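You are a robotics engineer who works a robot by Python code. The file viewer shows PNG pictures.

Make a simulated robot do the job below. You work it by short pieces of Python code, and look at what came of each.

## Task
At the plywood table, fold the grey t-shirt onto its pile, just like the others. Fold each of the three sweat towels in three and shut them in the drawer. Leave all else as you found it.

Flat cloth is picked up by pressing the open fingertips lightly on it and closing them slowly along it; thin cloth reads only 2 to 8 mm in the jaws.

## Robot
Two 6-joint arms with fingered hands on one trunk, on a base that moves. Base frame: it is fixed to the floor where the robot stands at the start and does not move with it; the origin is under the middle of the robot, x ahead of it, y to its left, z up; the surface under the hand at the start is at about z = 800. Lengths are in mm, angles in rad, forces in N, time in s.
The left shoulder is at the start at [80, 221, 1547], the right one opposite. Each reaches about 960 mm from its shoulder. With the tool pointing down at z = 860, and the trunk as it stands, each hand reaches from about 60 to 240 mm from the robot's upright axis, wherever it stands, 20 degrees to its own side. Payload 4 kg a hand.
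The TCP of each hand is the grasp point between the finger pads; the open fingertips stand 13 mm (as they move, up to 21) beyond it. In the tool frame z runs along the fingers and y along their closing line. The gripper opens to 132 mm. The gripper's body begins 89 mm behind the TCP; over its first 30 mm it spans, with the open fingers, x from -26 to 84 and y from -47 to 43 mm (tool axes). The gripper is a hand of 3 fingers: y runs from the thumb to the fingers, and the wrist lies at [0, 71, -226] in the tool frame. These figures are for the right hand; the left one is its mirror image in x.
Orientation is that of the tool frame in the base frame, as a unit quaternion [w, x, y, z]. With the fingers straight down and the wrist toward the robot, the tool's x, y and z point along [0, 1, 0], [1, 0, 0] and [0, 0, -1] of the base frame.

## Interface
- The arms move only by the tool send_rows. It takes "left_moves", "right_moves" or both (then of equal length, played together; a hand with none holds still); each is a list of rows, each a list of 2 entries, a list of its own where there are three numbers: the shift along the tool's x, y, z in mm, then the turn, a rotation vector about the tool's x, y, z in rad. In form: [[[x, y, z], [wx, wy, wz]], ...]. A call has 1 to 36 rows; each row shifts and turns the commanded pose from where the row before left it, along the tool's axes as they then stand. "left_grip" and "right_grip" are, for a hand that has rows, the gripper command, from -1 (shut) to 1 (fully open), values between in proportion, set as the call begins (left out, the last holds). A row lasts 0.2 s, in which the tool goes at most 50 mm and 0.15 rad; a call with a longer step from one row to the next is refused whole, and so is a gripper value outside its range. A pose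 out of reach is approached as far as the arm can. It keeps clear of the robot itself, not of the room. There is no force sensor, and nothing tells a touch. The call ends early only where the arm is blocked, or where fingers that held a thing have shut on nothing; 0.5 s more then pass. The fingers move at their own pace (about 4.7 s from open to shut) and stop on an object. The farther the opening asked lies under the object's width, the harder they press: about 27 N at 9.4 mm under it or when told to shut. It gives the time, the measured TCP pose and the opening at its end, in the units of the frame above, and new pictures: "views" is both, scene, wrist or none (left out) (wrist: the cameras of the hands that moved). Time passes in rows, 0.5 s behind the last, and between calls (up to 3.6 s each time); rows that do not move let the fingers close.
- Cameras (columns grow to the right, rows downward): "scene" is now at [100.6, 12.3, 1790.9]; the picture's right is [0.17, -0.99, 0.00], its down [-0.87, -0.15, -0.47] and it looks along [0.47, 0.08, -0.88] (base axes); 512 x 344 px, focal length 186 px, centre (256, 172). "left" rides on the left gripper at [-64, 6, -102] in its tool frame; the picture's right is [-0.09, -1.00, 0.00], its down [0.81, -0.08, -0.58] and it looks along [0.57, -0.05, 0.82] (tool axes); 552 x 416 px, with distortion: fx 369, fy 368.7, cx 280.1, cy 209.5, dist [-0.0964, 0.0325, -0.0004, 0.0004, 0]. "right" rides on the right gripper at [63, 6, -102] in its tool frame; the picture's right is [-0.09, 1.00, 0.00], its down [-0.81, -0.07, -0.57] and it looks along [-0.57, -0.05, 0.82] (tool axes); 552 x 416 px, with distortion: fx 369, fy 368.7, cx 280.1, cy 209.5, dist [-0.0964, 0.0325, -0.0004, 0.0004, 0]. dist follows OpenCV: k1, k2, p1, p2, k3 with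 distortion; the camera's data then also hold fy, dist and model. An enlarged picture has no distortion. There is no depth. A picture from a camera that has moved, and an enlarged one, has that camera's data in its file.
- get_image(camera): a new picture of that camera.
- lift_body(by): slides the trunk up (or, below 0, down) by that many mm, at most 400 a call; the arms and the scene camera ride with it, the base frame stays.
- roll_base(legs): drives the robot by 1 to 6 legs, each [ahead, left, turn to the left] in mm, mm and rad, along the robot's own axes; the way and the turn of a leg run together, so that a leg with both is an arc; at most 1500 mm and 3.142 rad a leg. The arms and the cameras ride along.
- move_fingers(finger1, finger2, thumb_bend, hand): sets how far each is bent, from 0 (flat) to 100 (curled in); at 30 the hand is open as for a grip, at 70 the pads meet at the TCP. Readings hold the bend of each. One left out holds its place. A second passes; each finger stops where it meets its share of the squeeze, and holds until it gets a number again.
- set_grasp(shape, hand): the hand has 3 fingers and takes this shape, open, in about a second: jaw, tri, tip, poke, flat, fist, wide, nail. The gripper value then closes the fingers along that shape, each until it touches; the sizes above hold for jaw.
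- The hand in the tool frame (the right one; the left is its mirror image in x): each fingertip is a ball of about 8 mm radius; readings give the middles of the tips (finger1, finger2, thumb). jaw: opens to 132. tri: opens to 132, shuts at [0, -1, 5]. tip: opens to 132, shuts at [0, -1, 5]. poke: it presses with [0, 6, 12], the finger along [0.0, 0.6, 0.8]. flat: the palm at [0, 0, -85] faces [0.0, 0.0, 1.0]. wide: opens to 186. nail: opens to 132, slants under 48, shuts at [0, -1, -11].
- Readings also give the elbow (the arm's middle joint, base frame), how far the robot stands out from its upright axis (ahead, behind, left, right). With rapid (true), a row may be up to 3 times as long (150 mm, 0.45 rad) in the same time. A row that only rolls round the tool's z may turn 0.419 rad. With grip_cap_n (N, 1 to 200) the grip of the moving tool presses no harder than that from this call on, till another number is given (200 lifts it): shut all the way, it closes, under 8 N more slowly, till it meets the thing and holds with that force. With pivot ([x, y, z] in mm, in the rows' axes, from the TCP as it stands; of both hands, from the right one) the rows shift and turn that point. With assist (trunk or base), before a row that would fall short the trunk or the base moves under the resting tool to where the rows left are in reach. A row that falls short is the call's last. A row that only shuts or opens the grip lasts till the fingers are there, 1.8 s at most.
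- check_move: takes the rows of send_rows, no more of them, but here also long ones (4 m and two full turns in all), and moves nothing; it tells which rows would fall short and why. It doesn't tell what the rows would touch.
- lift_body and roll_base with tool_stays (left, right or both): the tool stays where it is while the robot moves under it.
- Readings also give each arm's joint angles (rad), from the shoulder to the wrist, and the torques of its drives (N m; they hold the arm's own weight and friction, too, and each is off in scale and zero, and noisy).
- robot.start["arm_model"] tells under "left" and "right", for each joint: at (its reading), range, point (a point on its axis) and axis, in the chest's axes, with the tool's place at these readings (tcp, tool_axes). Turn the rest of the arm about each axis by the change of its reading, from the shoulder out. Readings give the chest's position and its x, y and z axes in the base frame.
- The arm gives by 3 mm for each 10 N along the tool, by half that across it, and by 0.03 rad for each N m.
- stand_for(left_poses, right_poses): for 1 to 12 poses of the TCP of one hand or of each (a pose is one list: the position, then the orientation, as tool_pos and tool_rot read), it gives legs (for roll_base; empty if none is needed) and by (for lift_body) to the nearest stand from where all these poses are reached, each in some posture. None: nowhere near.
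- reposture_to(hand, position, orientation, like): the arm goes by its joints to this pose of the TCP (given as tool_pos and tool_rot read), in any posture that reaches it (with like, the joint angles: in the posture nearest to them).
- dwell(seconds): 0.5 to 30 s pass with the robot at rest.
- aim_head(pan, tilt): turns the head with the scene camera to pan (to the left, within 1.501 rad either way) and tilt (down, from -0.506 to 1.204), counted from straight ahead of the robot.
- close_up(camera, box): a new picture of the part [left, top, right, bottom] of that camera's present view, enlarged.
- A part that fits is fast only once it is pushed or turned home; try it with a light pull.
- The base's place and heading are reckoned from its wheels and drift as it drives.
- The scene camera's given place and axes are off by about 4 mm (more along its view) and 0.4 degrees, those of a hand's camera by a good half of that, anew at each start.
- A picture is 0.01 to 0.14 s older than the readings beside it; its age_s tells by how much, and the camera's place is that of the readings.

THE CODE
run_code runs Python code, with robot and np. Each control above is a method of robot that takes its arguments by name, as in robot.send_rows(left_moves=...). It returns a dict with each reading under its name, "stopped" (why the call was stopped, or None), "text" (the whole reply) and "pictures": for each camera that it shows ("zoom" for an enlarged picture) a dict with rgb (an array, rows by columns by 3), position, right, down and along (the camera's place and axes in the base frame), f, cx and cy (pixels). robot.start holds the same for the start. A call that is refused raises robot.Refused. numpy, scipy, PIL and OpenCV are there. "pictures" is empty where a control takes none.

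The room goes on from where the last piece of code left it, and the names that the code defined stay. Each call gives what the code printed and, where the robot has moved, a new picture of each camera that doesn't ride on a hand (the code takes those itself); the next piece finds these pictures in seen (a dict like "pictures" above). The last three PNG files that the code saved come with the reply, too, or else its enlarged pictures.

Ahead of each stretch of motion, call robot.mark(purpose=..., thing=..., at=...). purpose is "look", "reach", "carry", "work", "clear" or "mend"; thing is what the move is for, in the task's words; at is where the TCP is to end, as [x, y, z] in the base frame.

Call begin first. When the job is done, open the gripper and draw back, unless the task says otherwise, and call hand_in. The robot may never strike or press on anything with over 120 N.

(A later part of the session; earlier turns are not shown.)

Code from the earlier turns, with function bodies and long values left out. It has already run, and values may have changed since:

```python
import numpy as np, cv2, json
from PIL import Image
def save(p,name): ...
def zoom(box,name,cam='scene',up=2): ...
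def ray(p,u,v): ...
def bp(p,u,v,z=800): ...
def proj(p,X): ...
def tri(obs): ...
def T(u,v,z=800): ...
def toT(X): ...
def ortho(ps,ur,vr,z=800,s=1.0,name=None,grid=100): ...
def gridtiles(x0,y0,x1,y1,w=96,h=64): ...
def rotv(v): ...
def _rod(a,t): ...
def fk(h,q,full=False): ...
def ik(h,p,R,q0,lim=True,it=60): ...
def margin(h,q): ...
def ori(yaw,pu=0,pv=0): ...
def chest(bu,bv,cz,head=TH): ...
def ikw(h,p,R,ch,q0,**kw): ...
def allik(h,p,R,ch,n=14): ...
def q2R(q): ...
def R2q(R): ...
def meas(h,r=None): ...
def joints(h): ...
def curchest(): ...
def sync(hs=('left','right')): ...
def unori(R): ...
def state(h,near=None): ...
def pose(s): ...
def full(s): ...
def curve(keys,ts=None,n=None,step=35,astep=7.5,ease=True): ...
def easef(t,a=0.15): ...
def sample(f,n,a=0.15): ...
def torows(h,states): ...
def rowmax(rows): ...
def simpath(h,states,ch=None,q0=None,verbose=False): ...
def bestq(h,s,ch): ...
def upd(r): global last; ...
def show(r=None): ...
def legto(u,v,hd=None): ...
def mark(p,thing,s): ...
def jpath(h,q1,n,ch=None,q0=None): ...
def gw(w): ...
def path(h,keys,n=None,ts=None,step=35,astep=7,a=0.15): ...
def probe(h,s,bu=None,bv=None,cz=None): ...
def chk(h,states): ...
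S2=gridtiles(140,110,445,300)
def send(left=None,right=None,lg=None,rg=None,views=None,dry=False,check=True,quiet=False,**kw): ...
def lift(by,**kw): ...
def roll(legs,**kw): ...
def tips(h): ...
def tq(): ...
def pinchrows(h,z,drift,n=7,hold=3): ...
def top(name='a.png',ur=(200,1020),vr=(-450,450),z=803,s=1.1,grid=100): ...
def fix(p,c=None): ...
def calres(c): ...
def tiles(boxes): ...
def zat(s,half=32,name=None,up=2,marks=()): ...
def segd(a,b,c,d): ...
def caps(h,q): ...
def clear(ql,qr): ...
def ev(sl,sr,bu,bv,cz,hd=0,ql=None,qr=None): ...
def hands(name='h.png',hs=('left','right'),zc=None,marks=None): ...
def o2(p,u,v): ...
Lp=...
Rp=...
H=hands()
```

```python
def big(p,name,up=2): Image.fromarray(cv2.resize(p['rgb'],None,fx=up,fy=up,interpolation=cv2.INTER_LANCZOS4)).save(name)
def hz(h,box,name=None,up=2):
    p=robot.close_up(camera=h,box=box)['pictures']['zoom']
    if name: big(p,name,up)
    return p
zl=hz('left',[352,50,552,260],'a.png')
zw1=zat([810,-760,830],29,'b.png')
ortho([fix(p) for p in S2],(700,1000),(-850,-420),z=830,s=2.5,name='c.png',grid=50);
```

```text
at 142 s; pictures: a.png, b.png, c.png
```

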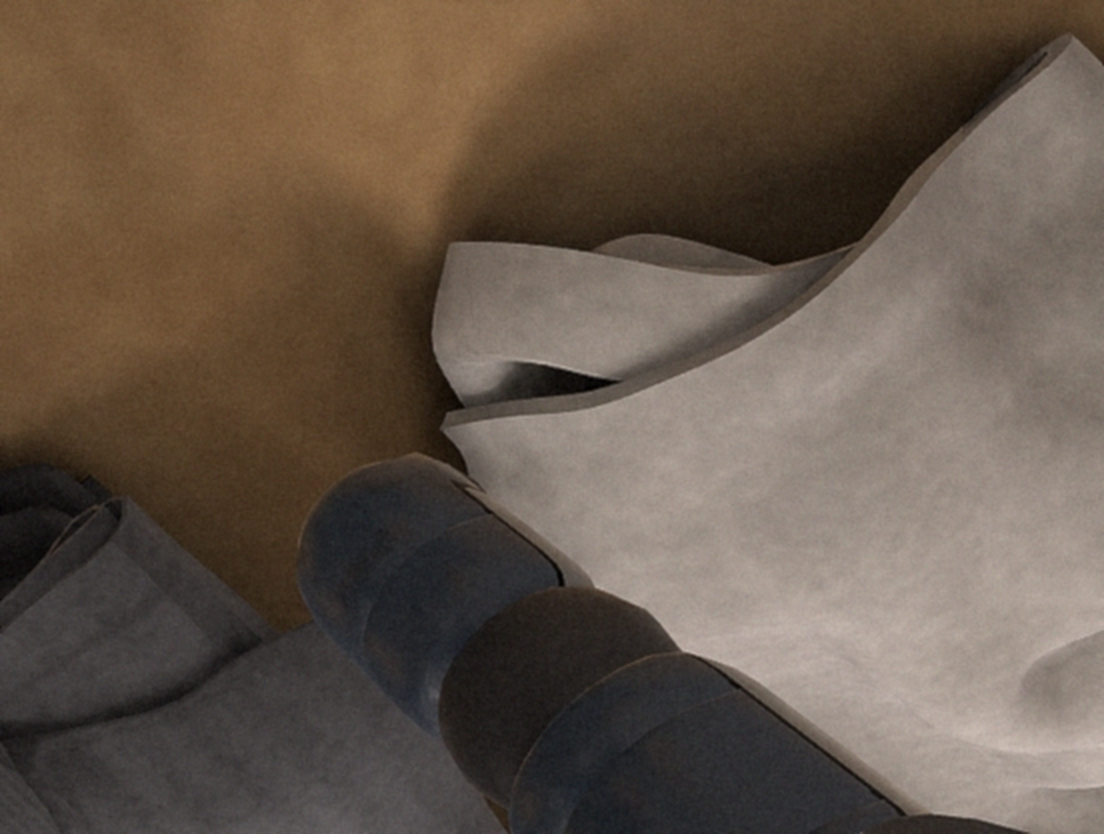

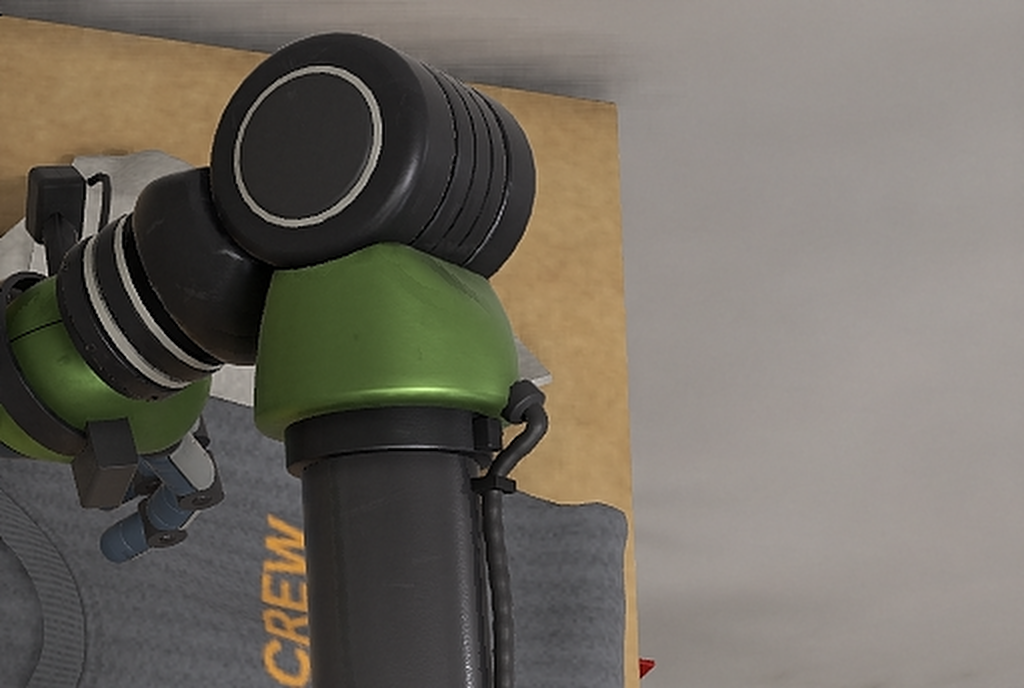

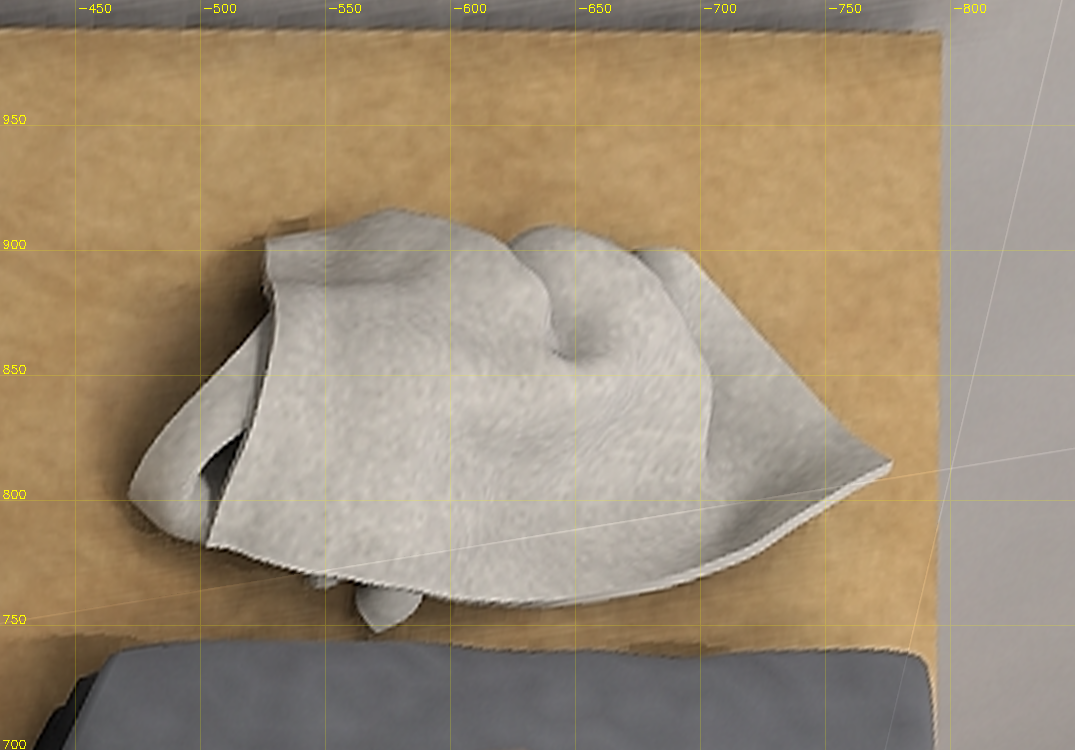

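```python
print(toT(bp(zl,221,212,830)))
Lp=path('left',[[783,-480,1030,108,0,-20]],n=14);Rp=path('right',[[690,-660,1025,-95,0,6],[795,-785,1030,-118,5,12]],n=14)
send(Lp,Rp,dry=True);send(Lp,Rp,lg=44,rg=50)
Ha=hands('b.png')
lift(-115)
Hb=hands();zs=zat([830,-650,830],36,'a.png')
```

```text
[ 793.51 -516.15  830.  ]
left 14 rows max [7.69 0.04] {'q': array([-0.23,  0.6 ,  1.05,  0.96, -1.22,  2.02]), 'margin': array([1.63, 1.56, 1.02, 1.9 , 0.79, 0.67]), 'err': np.float64(0.0001), 'elbow': 1213, 'dq': np.float64(0.04)}
right 14 rows max [28.58  0.07] {'q': array([ 0.41,  0.68,  0.97,  0.92, -1.57,  1.69]), 'margin': array([1.45, 1.33, 0.89, 1.94, 0.1 , 1.29]), 'err': np.float64(0.0), 'elbow': 1153, 'dq': np.float64(0.11)}
every row is in reach
left T [ 783.1 -479.  1030.1  108.1   -0.3  -20. ] err [0.1 1.  0.1] w 44.4 q [-0.23  0.59  1.09  0.95 -1.23  2.04]
right T [ 795.2 -783.9 1030.1 -117.7    5.    12. ] err [0.2 1.1 0.1] w 50.3 q [ 0.41  0.66  1.    0.93 -1.59  1.7 ]
base [ 112. -423.] -0.008 cz 1515.3 t 146.5 stopped None
left T [ 783.2 -479.3  915.5  108.    -0.3  -20. ] err [0. 0. 0.] w 44.4 q [-0.23  0.59  1.08  0.95 -1.23  2.04]
right T [ 794.8 -783.8  915.4 -118.2    5.    12. ] err [0. 0. 0.] w 50.3 q [ 0.41  0.66  1.01  0.93 -1.58  1.7 ]
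base [ 112. -423.] -0.008 cz 1400.6 t 148.6 stopped None
at 149 s; pictures: scene, b.png, h.png, a.png
```

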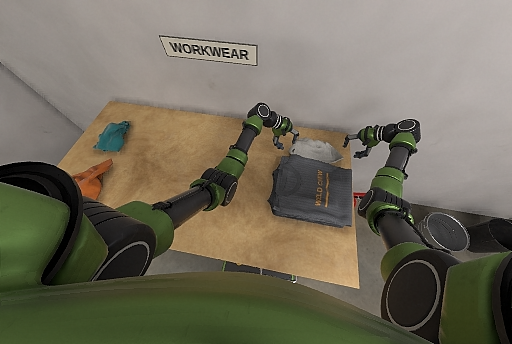

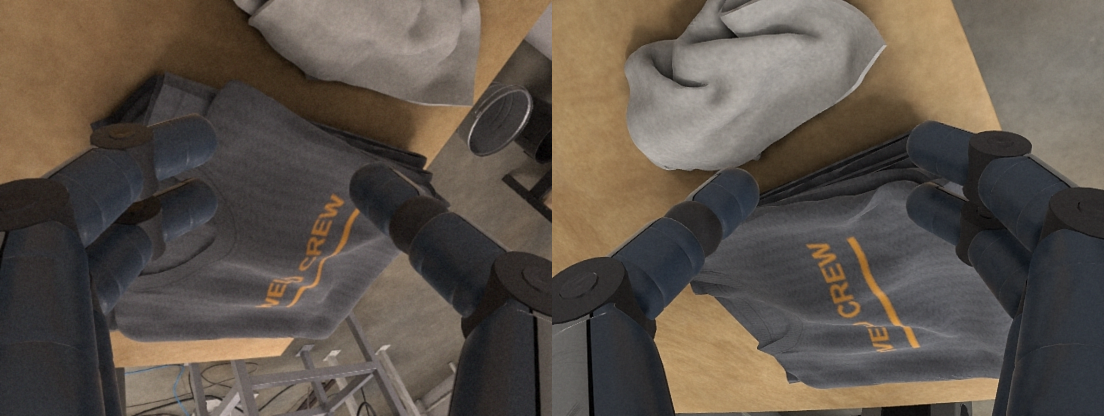

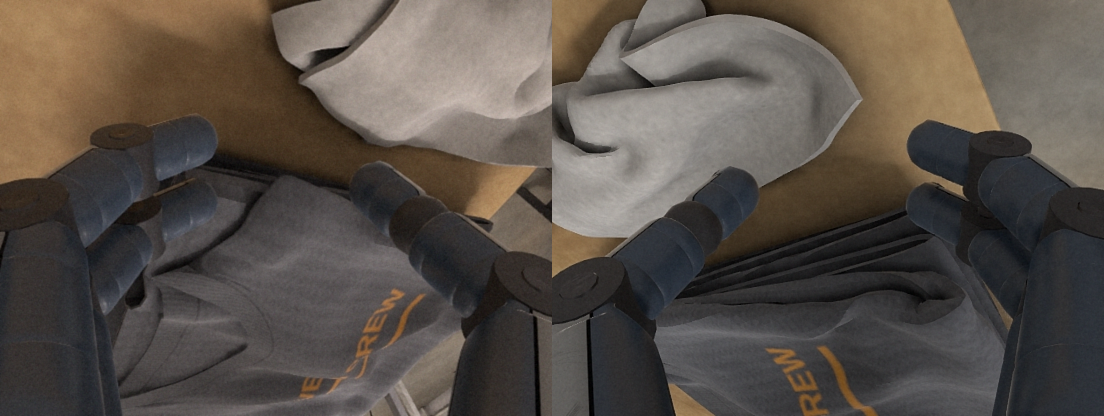

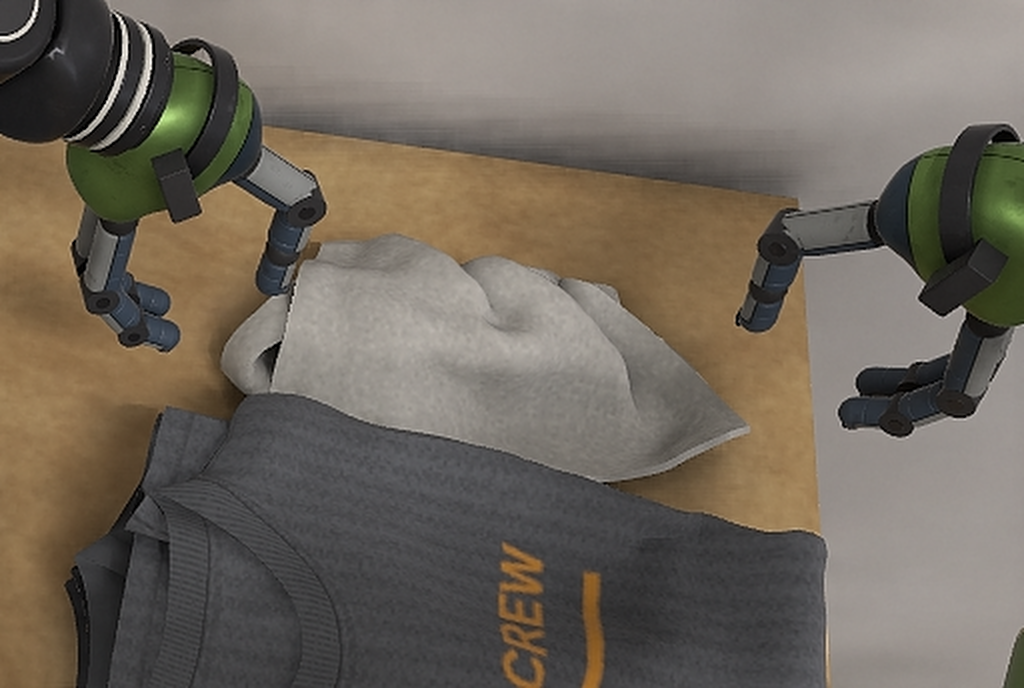

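```python
def tr(nm,*obs):
    X,e=tri(obs);print(nm,toT(X).round(1),*e);return toT(X)
A_=tr('A',(zl,221,212),(Hb['left'],299,83))
B_=tr('B',(Ha['right'],334,45),(Hb['right'],310,99),o2(zs,749,429),(Ha['left'],472,104))
tr('loop',o2(zl,452,243),(Hb['left'],272,14))
tr('C?',(Hb['right'],69,58),(Ha['right'],168,14),o2(zs,560,282))
tr('hemfar',(Ha['left'],163,73),o2(zs,165,407),o2(zl,120,499))
print(np.linalg.norm(A_-B_))
zl2=hz('left',[250,0,470,165],'a.png')
```

```text
A [ 792.5 -520.2  823.9] [0.3 0.8] [-0.4 -0.4]
B [ 799.6 -782.7  838.5] [-1.8 -2.6] [-2.8 -3.8] [ 1.1 -0.2] [-2.7  3.6]
loop [ 818.3 -495.9  812.9] [-0. -0.] [0.  0.1]
C? [ 883.8 -681.4  839.3] [ 1.1 -2.3] [-1.3  1.8] [0.4 0.1]
hemfar [ 748.7 -463.7  860.1] [ 0.6 -0.3] [-0.4  0. ] [-0.5  0.6]
263.0226296123948
at 149 s; pictures: a.png
```

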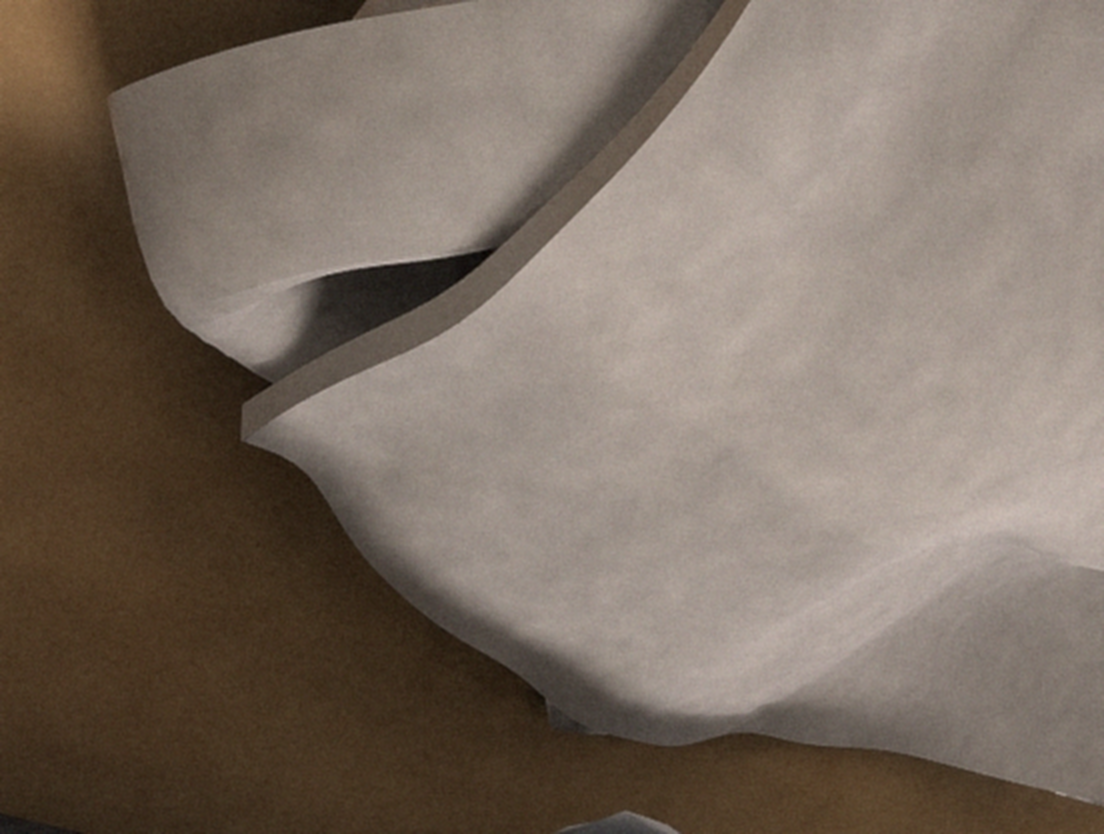

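```python
mark('reach','white sweat towel',[804,-757,827])
Rp=path('right',[[798,-776,862,-112,0,18],[799,-772,833,-110,0,20],[803,-758,827,-110,0,20]],n=10,ts=[0,4,7,10])
send(right=Rp,dry=True);send(right=Rp)
print(tips('right'));H=hands(hs=('right',));zs=zat([810,-760,830],29,'a.png')
```

```text
right 10 rows max [15.86  0.06] {'q': array([ 0.4 ,  0.96,  0.14,  1.01, -1.44,  1.24]), 'margin': array([1.45, 1.14, 0.09, 1.85, 0.43, 1.33]), 'err': np.float64(0.1151), 'elbow': 1135, 'dq': np.float64(0.4)}
right hand would fall short: row 4, 5, 6, 7 (row 4: the arm is stretched; short by 3.0 mm and 0.0 rad; the last pose is in reach with the trunk moved by -200.0 mm; with assist the robot looks for a place from which the rows are in reach)
right hand would fall short: row 4, 5, 6, 7 (row 4: the arm is stretched; short by 3.0 mm and 0.0 rad; the last pose is in reach with the trunk moved by -200.0 mm; with assist the robot looks for a place from which the rows are in reach)
Traceback (most recent call last):
  File "code60", line 4, in <module>
    send(right=Rp,dry=True);send(right=Rp)
                            ~~~~^^^^^^^^^^
  File "code15", line 14, in send
    if bad and not dry: raise RuntimeError('would fall short')
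                        ^^^^^^^^^^^^^^^^^^^^^^^^^^^^^^^^^^^^^^
RuntimeError: would fall short
at 149 s; pictures: scene
```

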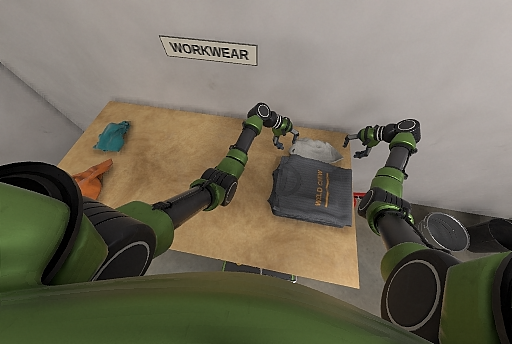

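```python
Rp=path('right',[[796,-776,862,-118,9,17],[796,-772,834,-118,10,18],[802,-758,828,-118,10,18]],n=10,ts=[0,4,7,10])
send(right=Rp,dry=True);send(right=Rp)
print(tips('right'));H=hands(hs=('right',));zs=zat([810,-760,830],29,'a.png')
```

```text
right 10 rows max [15.94  0.04] {'q': array([ 0.41,  0.73,  0.57,  1.09, -1.37,  1.36]), 'margin': array([1.43, 1.44, 0.53, 1.77, 0.45, 1.33]), 'err': np.float64(0.0003), 'elbow': 1129, 'dq': np.float64(0.07)}
every row is in reach
left T [ 783.5 -479.4  915.2  108.1   -0.3  -20. ] err [ 0.3 -0.1 -0.3] w 44.4 q [-0.23  0.59  1.08  0.95 -1.23  2.04]
right T [ 802.5 -758.8  826.8 -117.8    9.8   17.8] err [ 0.5 -0.8 -1.2] w 50.3 q [ 0.41  0.71  0.61  1.08 -1.38  1.37]
base [ 112. -423.] -0.008 cz 1400.6 t 151.0 stopped None
[[ 799.85 -790.6   810.12]
 [ 778.22 -779.07  810.85]
 [ 817.67 -729.56  833.87]]
at 151 s; pictures: scene, h.png, a.png
```

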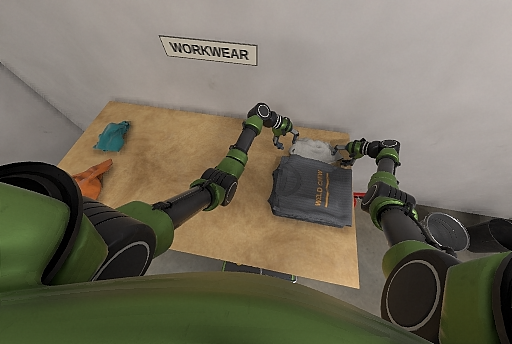

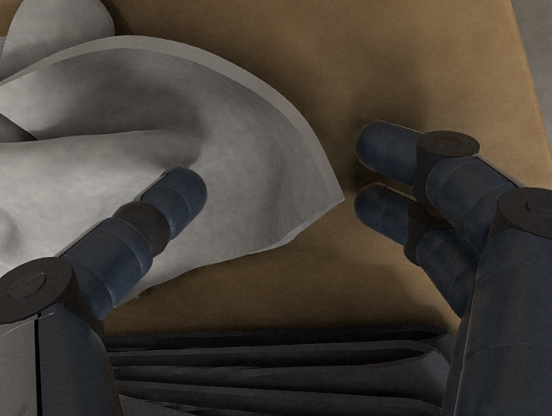

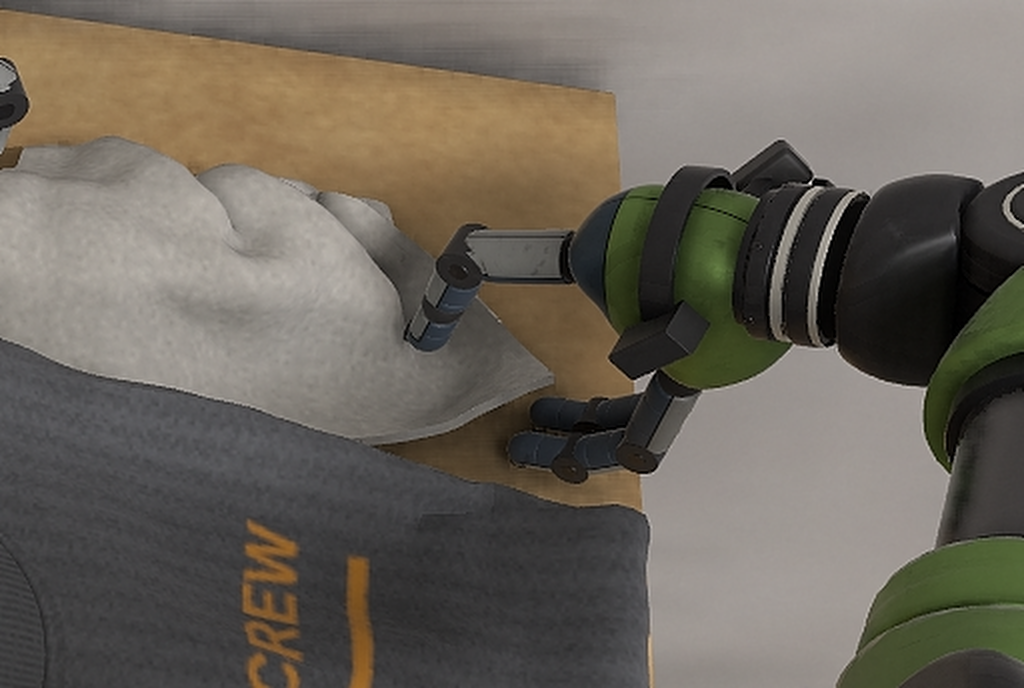

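```python
s=state('right')
send(right=[s+[0.3*i,0.4*i,0,0,0,0] for i in range(1,10)],rg=0)
H=hands('b.png',hs=('right',))
mark('carry','white sweat towel',[700,-100,1200])
Rp=path('right',[[818,-735,900,-120,12,12],[835,-690,1050,-130,20,8],[830,-640,1190,-140,32,5]],n=18)
Lp=path('left',[[765,-420,950,112,5,-20],[690,-280,1000,125,20,-20]],n=18)
send(Lp,Rp,dry=True);send(Lp,Rp)
H=hands();zs=zat([830,-640,980],55,'a.png')
```

```text
left T [ 783.5 -479.4  915.1  108.1   -0.3  -20. ] err [ 0.3 -0.1 -0.4] w 44.4 q [-0.23  0.59  1.08  0.95 -1.23  2.04]
right T [ 805.3 -754.7  826.8 -117.8    9.8   17.8] err [ 0.6 -0.3 -1.2] w 0.0 q [ 0.41  0.71  0.59  1.08 -1.37  1.37]
base [ 112. -423.] -0.008 cz 1400.6 t 155.6 stopped None
left 18 rows max [15.9   0.03] {'q': array([ 0.14,  0.1 ,  1.98,  0.96, -1.34,  2.17]), 'margin': array([1.64, 1.25, 0.59, 1.9 , 0.66, 0.82]), 'err': np.float64(0.0001), 'elbow': 1032, 'dq': np.float64(0.08)}
right 18 rows max [25.07  0.05] {'q': array([ 0.11,  0.58,  1.88,  0.6 , -1.37,  2.45]), 'margin': array([1.47, 1.45, 0.57, 1.78, 0.59, 0.55]), 'err': np.float64(0.0002), 'elbow': 1100, 'dq': np.float64(0.15)}
every row is in reach
left T [ 689.8 -279.9  998.9  125.1   20.2  -20.1] err [-0.2  0.1 -1.1] w 44.4 q [ 0.13  0.09  1.99  0.96 -1.33  2.17]
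right T [ 829.8 -640.  1189.9 -139.5   31.8    5.1] err [-0.2 -0.  -0.1] w 0.0 q [ 0.12  0.57  1.89  0.61 -1.38  2.44]
base [ 112. -423.] -0.008 cz 1400.6 t 160.4 stopped None
at 161 s; pictures: scene, b.png, h.png, a.png
```

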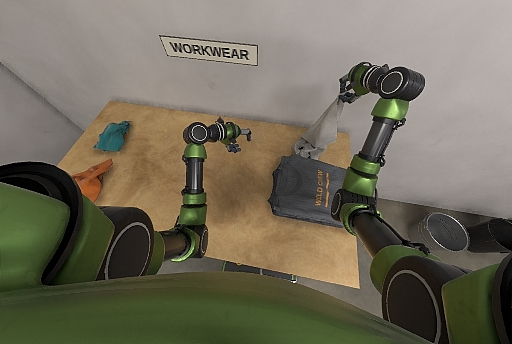

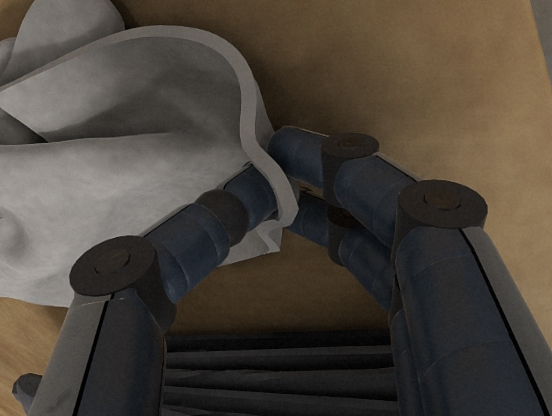

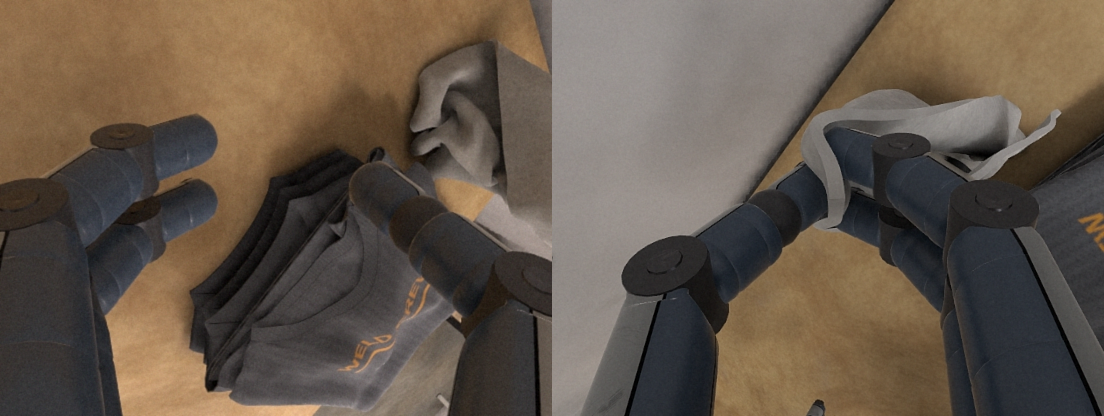

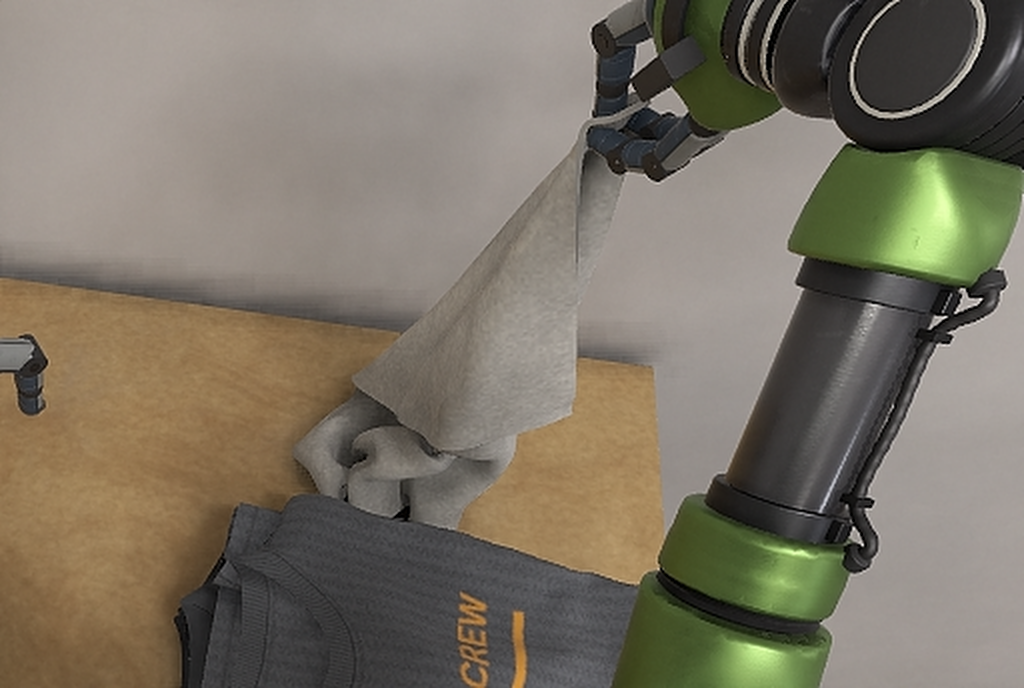

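```python
A_=tr('A',o2(zs,572,413),(H['right'],508,112))
send(right=path('right',[[845,-590,1215,-140,35,5]],n=4))
roll([legto(108,20)])
H=hands();zs=zat([800,-200,980],65,'a.png')
```

```text
A [ 783.4 -693.3  977.5] [3.1 1.3] [-6.7  2.5]
left T [ 689.8 -279.9  999.   125.1   20.2  -20.1] err [-0.2  0.1 -1. ] w 44.4 q [ 0.13  0.09  1.99  0.96 -1.33  2.17]
right T [ 844.3 -589.9 1214.8 -139.6   35.     5.2] err [-0.7  0.1 -0.2] w 0.0 q [ 0.01  0.61  1.89  0.52 -1.32  2.49]
base [ 112. -423.] -0.008 cz 1400.6 t 164.0 stopped None
left T [682.3 166.2 998.8 125.   20.3 -20.1] err [0. 0. 0.] w 44.4 q [ 0.13  0.09  1.99  0.96 -1.33  2.17]
right T [ 836.8 -144.5 1214.4 -139.9   35.     5.1] err [0. 0. 0.] w 0.0 q [ 0.01  0.61  1.89  0.52 -1.32  2.49]
base [102.  24.] -0.01 cz 1400.6 t 167.0 stopped None
at 168 s; pictures: scene, h.png, a.png
```

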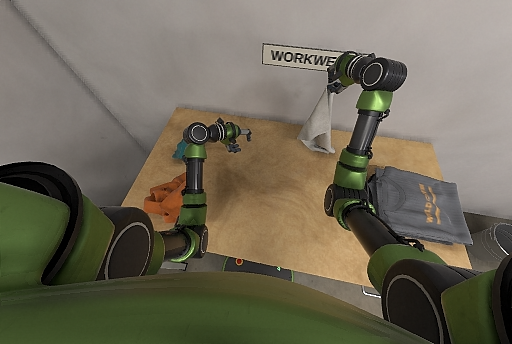

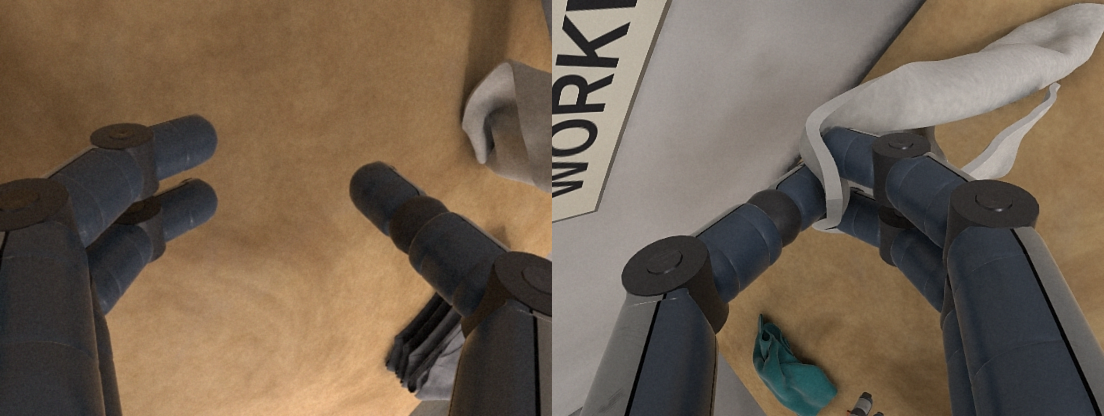

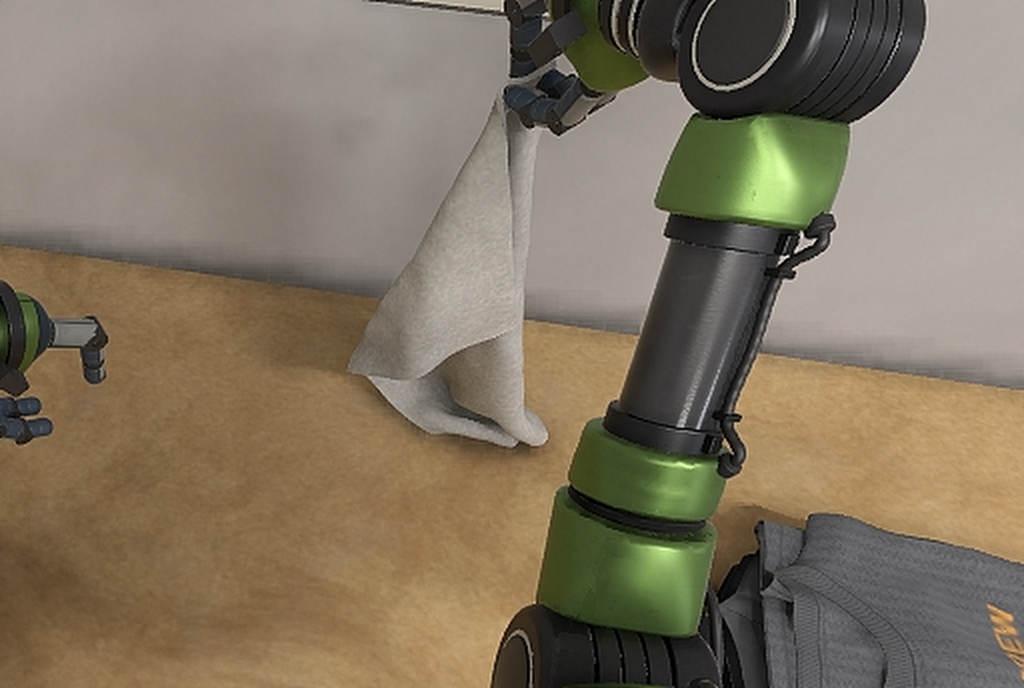

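```python
A_=tr('A',o2(zs,505,335),(H['right'],506,85))
def cone(psi,tau): return [psi-180,tau*np.cos(np.radians(psi)),tau*np.sin(np.radians(psi))]
for P_ in ([680,-130,1260],[700,-230,1260],[640,-40,1260]):
  for tau in (50,80,105):
    o=[]
    for psi in (10,-10,-30,-50,-70):
        st=path('right',[P_[:0]+[*(np.array(P_)*.5+state('right')[:3]*.5)]+cone(30,tau),P_+cone(psi,tau)],n=24,ts=[0,1,2])
        r=simpath('right',st);o.append(f"{psi}:{'x' if r['err']>0.003 else 'ok'} m{r['margin'].min():.2f}j{r['margin'].argmin()} dq{r['dq']}")
    print(P_,tau,o)
```

```text
A [ 817.9 -206.6  981.4] [3.2 1.2] [-7.9  3.9]
[680, -130, 1260] 50 ['10:x m0.00j5 dq0.09', '-10:x m0.00j5 dq0.18', '-30:x m0.00j5 dq0.24', '-50:x m0.00j5 dq0.29', '-70:x m0.00j5 dq0.32']
[680, -130, 1260] 80 ['10:ok m0.10j5 dq0.29', '-10:x m0.00j5 dq0.54', '-30:x m0.00j5 dq0.43', '-50:x m0.00j5 dq0.47', '-70:x m0.00j5 dq0.48']
[680, -130, 1260] 105 ['10:x m0.00j3 dq0.31', '-10:x m0.00j3 dq0.31', '-30:x m0.00j3 dq1.02', '-50:x m0.00j3 dq1.4', '-70:x m0.00j5 dq2.05']
[700, -230, 1260] 50 ['10:ok m0.03j5 dq0.06', '-10:x m0.00j5 dq0.15', '-30:x m0.00j5 dq0.23', '-50:x m0.00j5 dq0.29', '-70:x m0.00j5 dq0.33']
[700, -230, 1260] 80 ['10:ok m0.21j2 dq0.13', '-10:x m0.00j5 dq0.47', '-30:x m0.00j5 dq0.44', '-50:x m0.00j5 dq0.44', '-70:x m0.00j5 dq0.44']
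[700, -230, 1260] 105 ['10:ok m0.11j3 dq0.3', '-10:x m0.00j3 dq0.29', '-30:x m0.00j3 dq0.96', '-50:ok m0.27j3 dq0.54', '-70:x m0.00j5 dq1.38']
[640, -40, 1260] 50 ['10:x m0.00j5 dq0.11', '-10:x m0.00j5 dq0.19', '-30:x m0.00j5 dq0.25', '-50:x m0.00j5 dq0.28', '-70:x m0.00j5 dq0.31']
[640, -40, 1260] 80 ['10:x m0.00j5 dq0.62', '-10:x m0.00j5 dq0.65', '-30:x m0.00j5 dq0.47', '-50:x m0.00j5 dq0.52', '-70:x m0.00j5 dq0.54']
[640, -40, 1260] 105 ['10:x m0.00j3 dq0.32', '-10:x m0.00j3 dq0.32', '-30:x m0.00j3 dq0.79', '-50:x m0.00j3 dq1.41', '-70:ok m0.15j3 dq1.08']
at 168 s; pictures: none, as the robot has not moved
```

```python
def st_from(p,zdir,ydir,near=90):
    z=T(*zdir);z/=np.linalg.norm(z);y=T(*ydir);y-=z*(y@z);y/=np.linalg.norm(y)
    a=np.degrees(unori(np.stack([np.cross(y,z),y,z],1)));a[0]+=360*np.round((near-a[0])/360)
    return np.r_[p,a]
mark('reach','white sweat towel',[700,-70,1045])
lift(130)
g=st_from([590,-110,1025],[0.88,0.44,0.08],[-0.4,0.6,0.7]);print(g)
Lp=path('left',[[590,90,1090,85,50,0],g],n=22);Rp=path('right',[[720,-10,1280,-138,40,12]],n=22)
send(Lp,Rp,dry=True)
```

```text
left T [ 683.1  167.9 1127.8  125.    20.1  -20.2] err [0. 0. 0.] w 44.4 q [ 0.13  0.09  1.99  0.96 -1.33  2.17]
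right T [ 837.2 -142.7 1343.7 -139.9   35.1    5.1] err [0. 0. 0.] w 0.0 q [ 0.02  0.61  1.89  0.52 -1.32  2.49]
base [102.  24.] -0.01 cz 1530.6 t 169.9 stopped None
[ 590.   -110.   1025.     71.99   84.66   42.33]
left 22 rows max [26.3   0.12] {'q': array([-1.15,  0.25,  1.08, -1.25, -1.05,  2.51]), 'margin': array([0.71, 0.83, 0.32, 1.61, 0.65, 0.49]), 'err': np.float64(0.0002), 'elbow': 1154, 'dq': np.float64(0.22)}
right 22 rows max [10.06  0.01] {'q': array([-0.28,  0.22,  2.2 ,  0.34, -1.07,  2.62]), 'margin': array([1.59, 1.37, 0.36, 2.34, 0.7 , 0.38]), 'err': np.float64(0.0003), 'elbow': 1173, 'dq': np.float64(0.02)}
every row is in reach
at 170 s; pictures: scene
```

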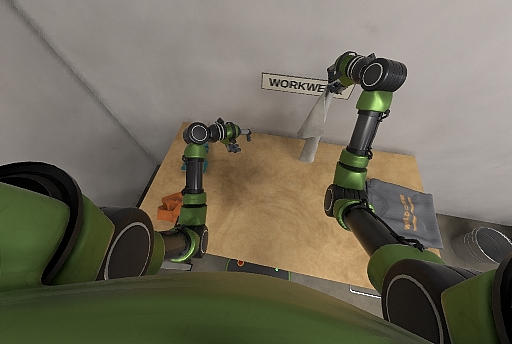

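```python
send(Lp,Rp,lg=40);print(clear(joints('left'),joints('right')))
upd(robot.dwell(seconds=0.5)) if False else None
H=hands();zs=zat([700,-40,1050],55,'a.png')
```

```text
left T [ 589.4 -110.8 1026.1   72.2   84.6   42.6] err [-0.6 -0.8  1.1] w 39.3 q [-1.16  0.25  1.08 -1.25 -1.06  2.51]
right T [ 719.2  -10.9 1280.6 -138.1   39.8   12.1] err [-0.8 -0.9  0.6] w 0.0 q [-0.28  0.22  2.21  0.34 -1.08  2.62]
base [102.  24.] -0.01 cz 1530.6 t 178.6 stopped None
4.672650947269801
at 179 s; pictures: scene, h.png, a.png
```

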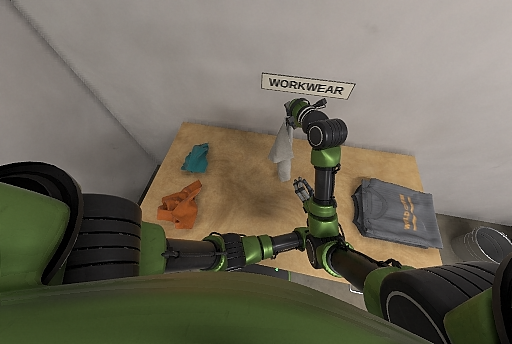

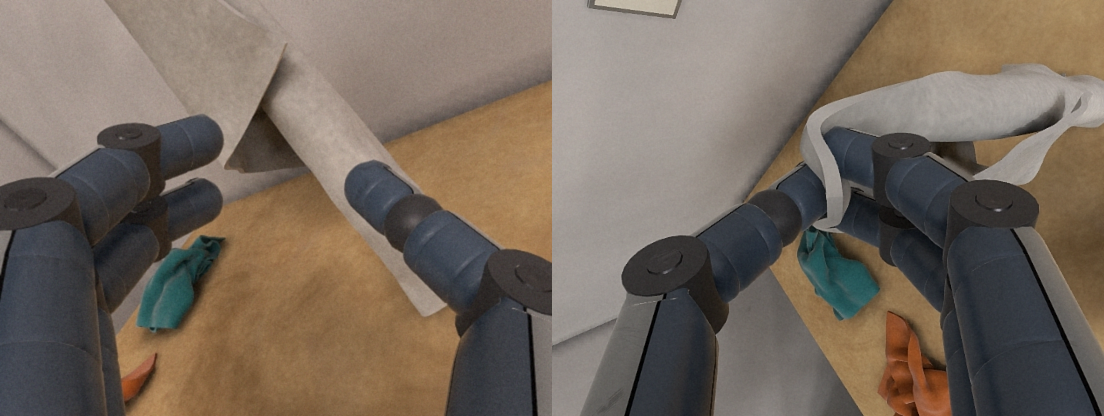

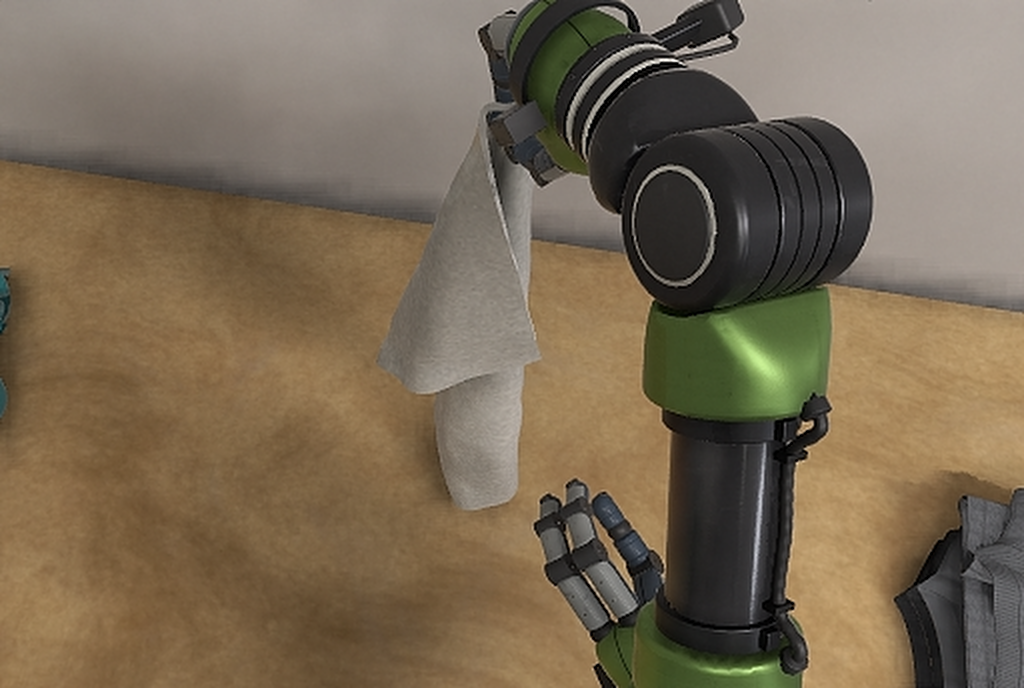

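```python
zs=zat([690,-50,1050],29,'a.png');zl=hz('left',[170,0,400,175],'b.png');zr=hz('right',[372,40,552,200],'c.png')
```

```text
at 179 s; pictures: a.png, b.png, c.png
```

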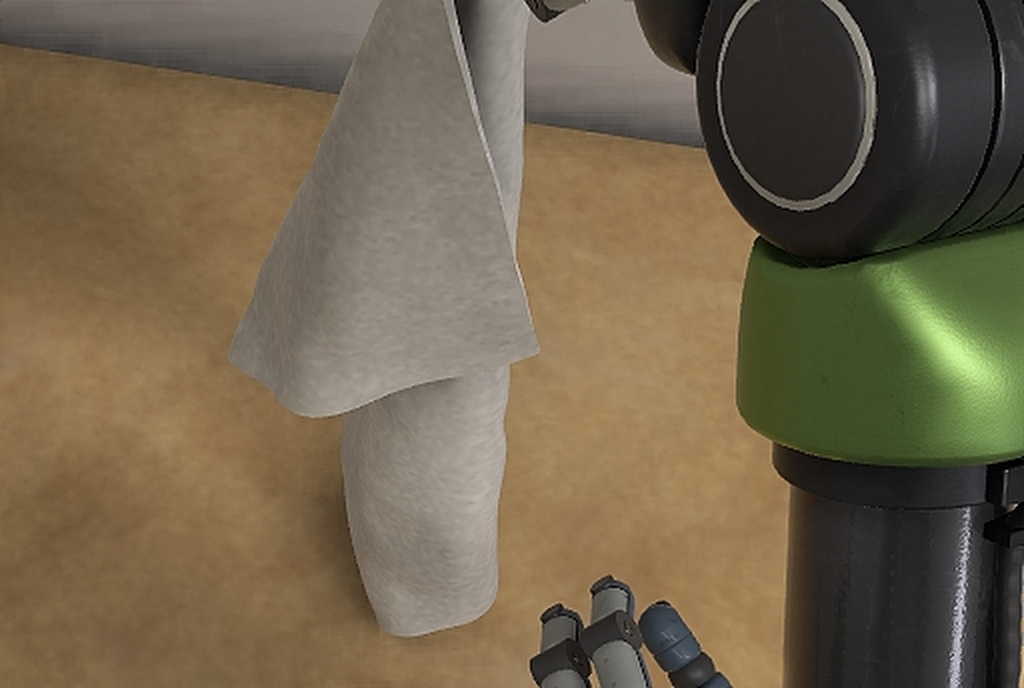

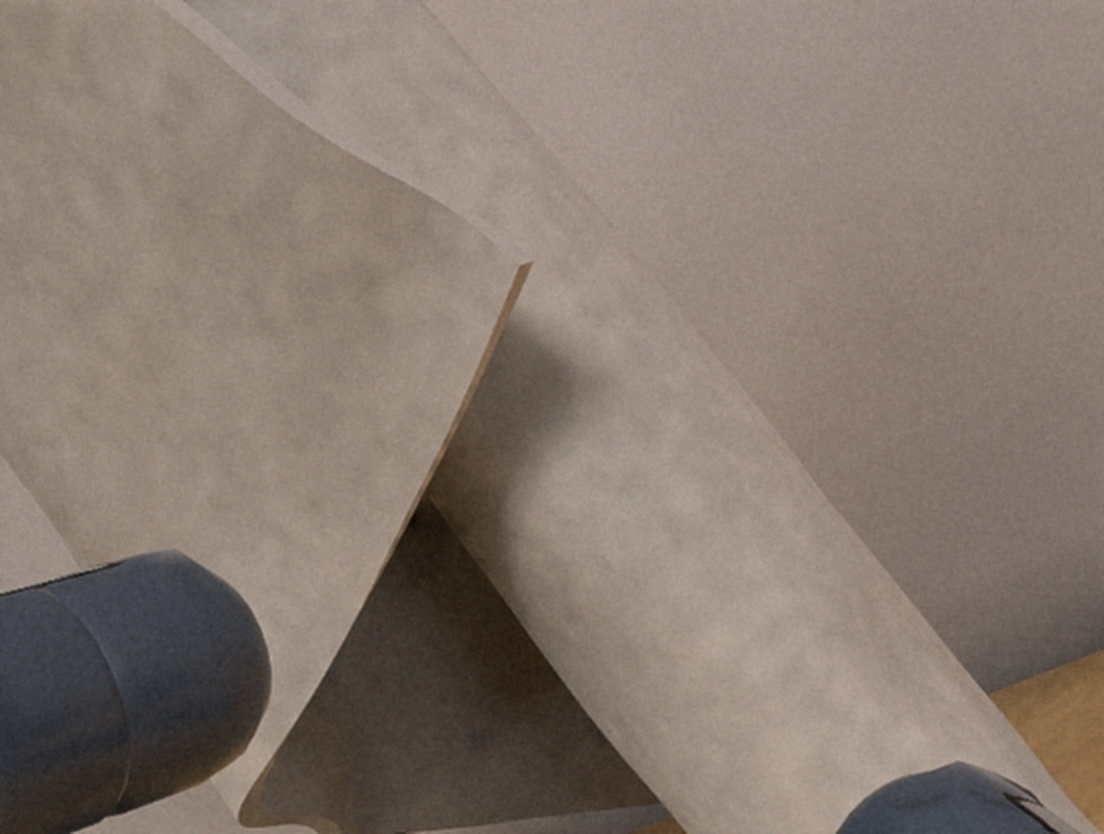

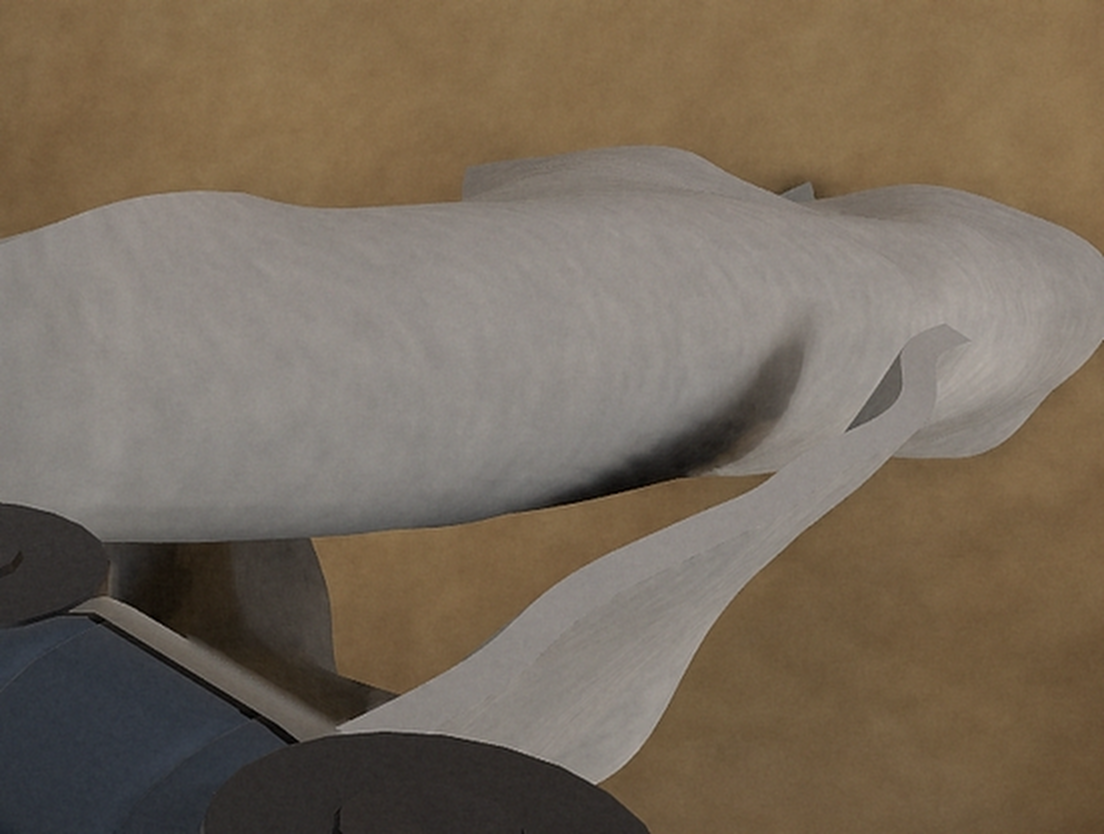

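```python
A_=tr('A',o2(zs,539,351),o2(zl,527,264),o2(zr,957,332))
tr('A sl',o2(zs,539,351),o2(zl,527,264))
F_=tr('flute',o2(zs,303,415),o2(zl,242,820))
def curve3(pa,ca,pb,cb):
    cb=np.array(cb,float);t=np.linspace(0,len(cb)-1,200);cb=np.stack([np.interp(t,np.arange(len(cb)),cb[:,i]) for i in (0,1)],1)
    for a in ca:
        best=min((tri([o2(pa,*a),o2(pb,*b)]) for b in cb),key=lambda r:np.abs(r[1]).sum());print(a,toT(best[0]).round(),np.abs(best[1]).sum().round(1))
curve3(zs,[(500,364),(450,377),(400,388)],zl,[(527,264),(420,500),(330,670),(242,820)])
curve3(zs,[(528,315),(513,260),(495,190)],zl,[(527,264),(440,200),(300,110),(170,0)])
def inTool(h,X):
    p,R=meas(h);return (R.T@(T(*X)-p)).round(1)
print(inTool('left',A_))
for px in [(620,240),(430,500),(720,380)]:
    d=ray(zl,*o2(zl,*px)[1:]);o=zl['position'];print([toT(o+d*k).round() for k in (200,230,260)])
```

```text
A [ 697.1  -66.8 1050.6] [ 1.2 -0.2] [-6.6  7.2] [ 0.9 -5.7]
A sl [ 698.3  -67.1 1050.1] [ 1.6 -1.1] [-2.4  6.1]
flute [ 676.1   22.5 1013.5] [ 0.2 -0.3] [-0.3  1. ]
(500, 364) [ 693.  -52. 1043.] 0.4
(450, 377) [ 690.  -33. 1035.] 0.1
(400, 388) [ 686.  -15. 1027.] 0.1
(528, 315) [ 707.  -59. 1060.] 0.1
(513, 260) [ 704.  -47. 1098.] 0.2
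(495, 190) [ 726.  -34. 1106.] 29.6
[-17.    3.9 117.6]
[array([ 683.,  -90., 1048.]), array([ 709.,  -75., 1045.]), array([ 734.,  -59., 1042.])]
[array([ 663.,  -64., 1041.]), array([ 685.,  -44., 1037.]), array([ 707.,  -25., 1033.])]
[array([ 681.,  -92., 1030.]), array([ 706.,  -76., 1025.]), array([ 731.,  -61., 1019.])]
at 179 s; pictures: none, as the robot has not moved
```

```python
zd=np.array([0.78,0.58,0.22]);zd/=np.linalg.norm(zd)
g=st_from(np.array([696,-45,1058])-5*zd,zd,[-0.6,0.62,0.5]);pre=g.copy();pre[:3]-=50*zd
mark('reach','white sweat towel',g)
Lp=path('left',[pre,g],n=10,ts=[0,6,10])
send(Lp,dry=True);send(Lp,lg=44)
print(tips('left'));H=hands();zs=zat([690,-50,1050],29,'a.png')
```

```text
left 10 rows max [14.73  0.08] {'q': array([-0.91,  0.37,  0.85, -1.63, -0.95,  2.9 ]), 'margin': array([0.73, 1.41, 0.73, 1.23, 0.94, 0.05]), 'err': np.float64(0.0001), 'elbow': 1179, 'dq': np.float64(0.12)}
every row is in reach
left T [ 691.7  -48.5 1057.7   95.8   82.2   61.6] err [-0.4 -0.6  0.8] w 42.8 q [-0.92  0.36  0.87 -1.62 -0.96  2.88]
right T [ 719.1  -11.2 1280.7 -137.9   39.7   12.2] err [-0.9 -1.2  0.7] w 0.0 q [-0.28  0.22  2.22  0.34 -1.08  2.62]
base [102.  24.] -0.01 cz 1530.6 t 182.0 stopped None
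[[ 679.77  -34.05 1084.11]
 [ 675.44  -20.88 1064.51]
 [ 713.75  -65.19 1042.91]]
at 182 s; pictures: scene, h.png, a.png
```

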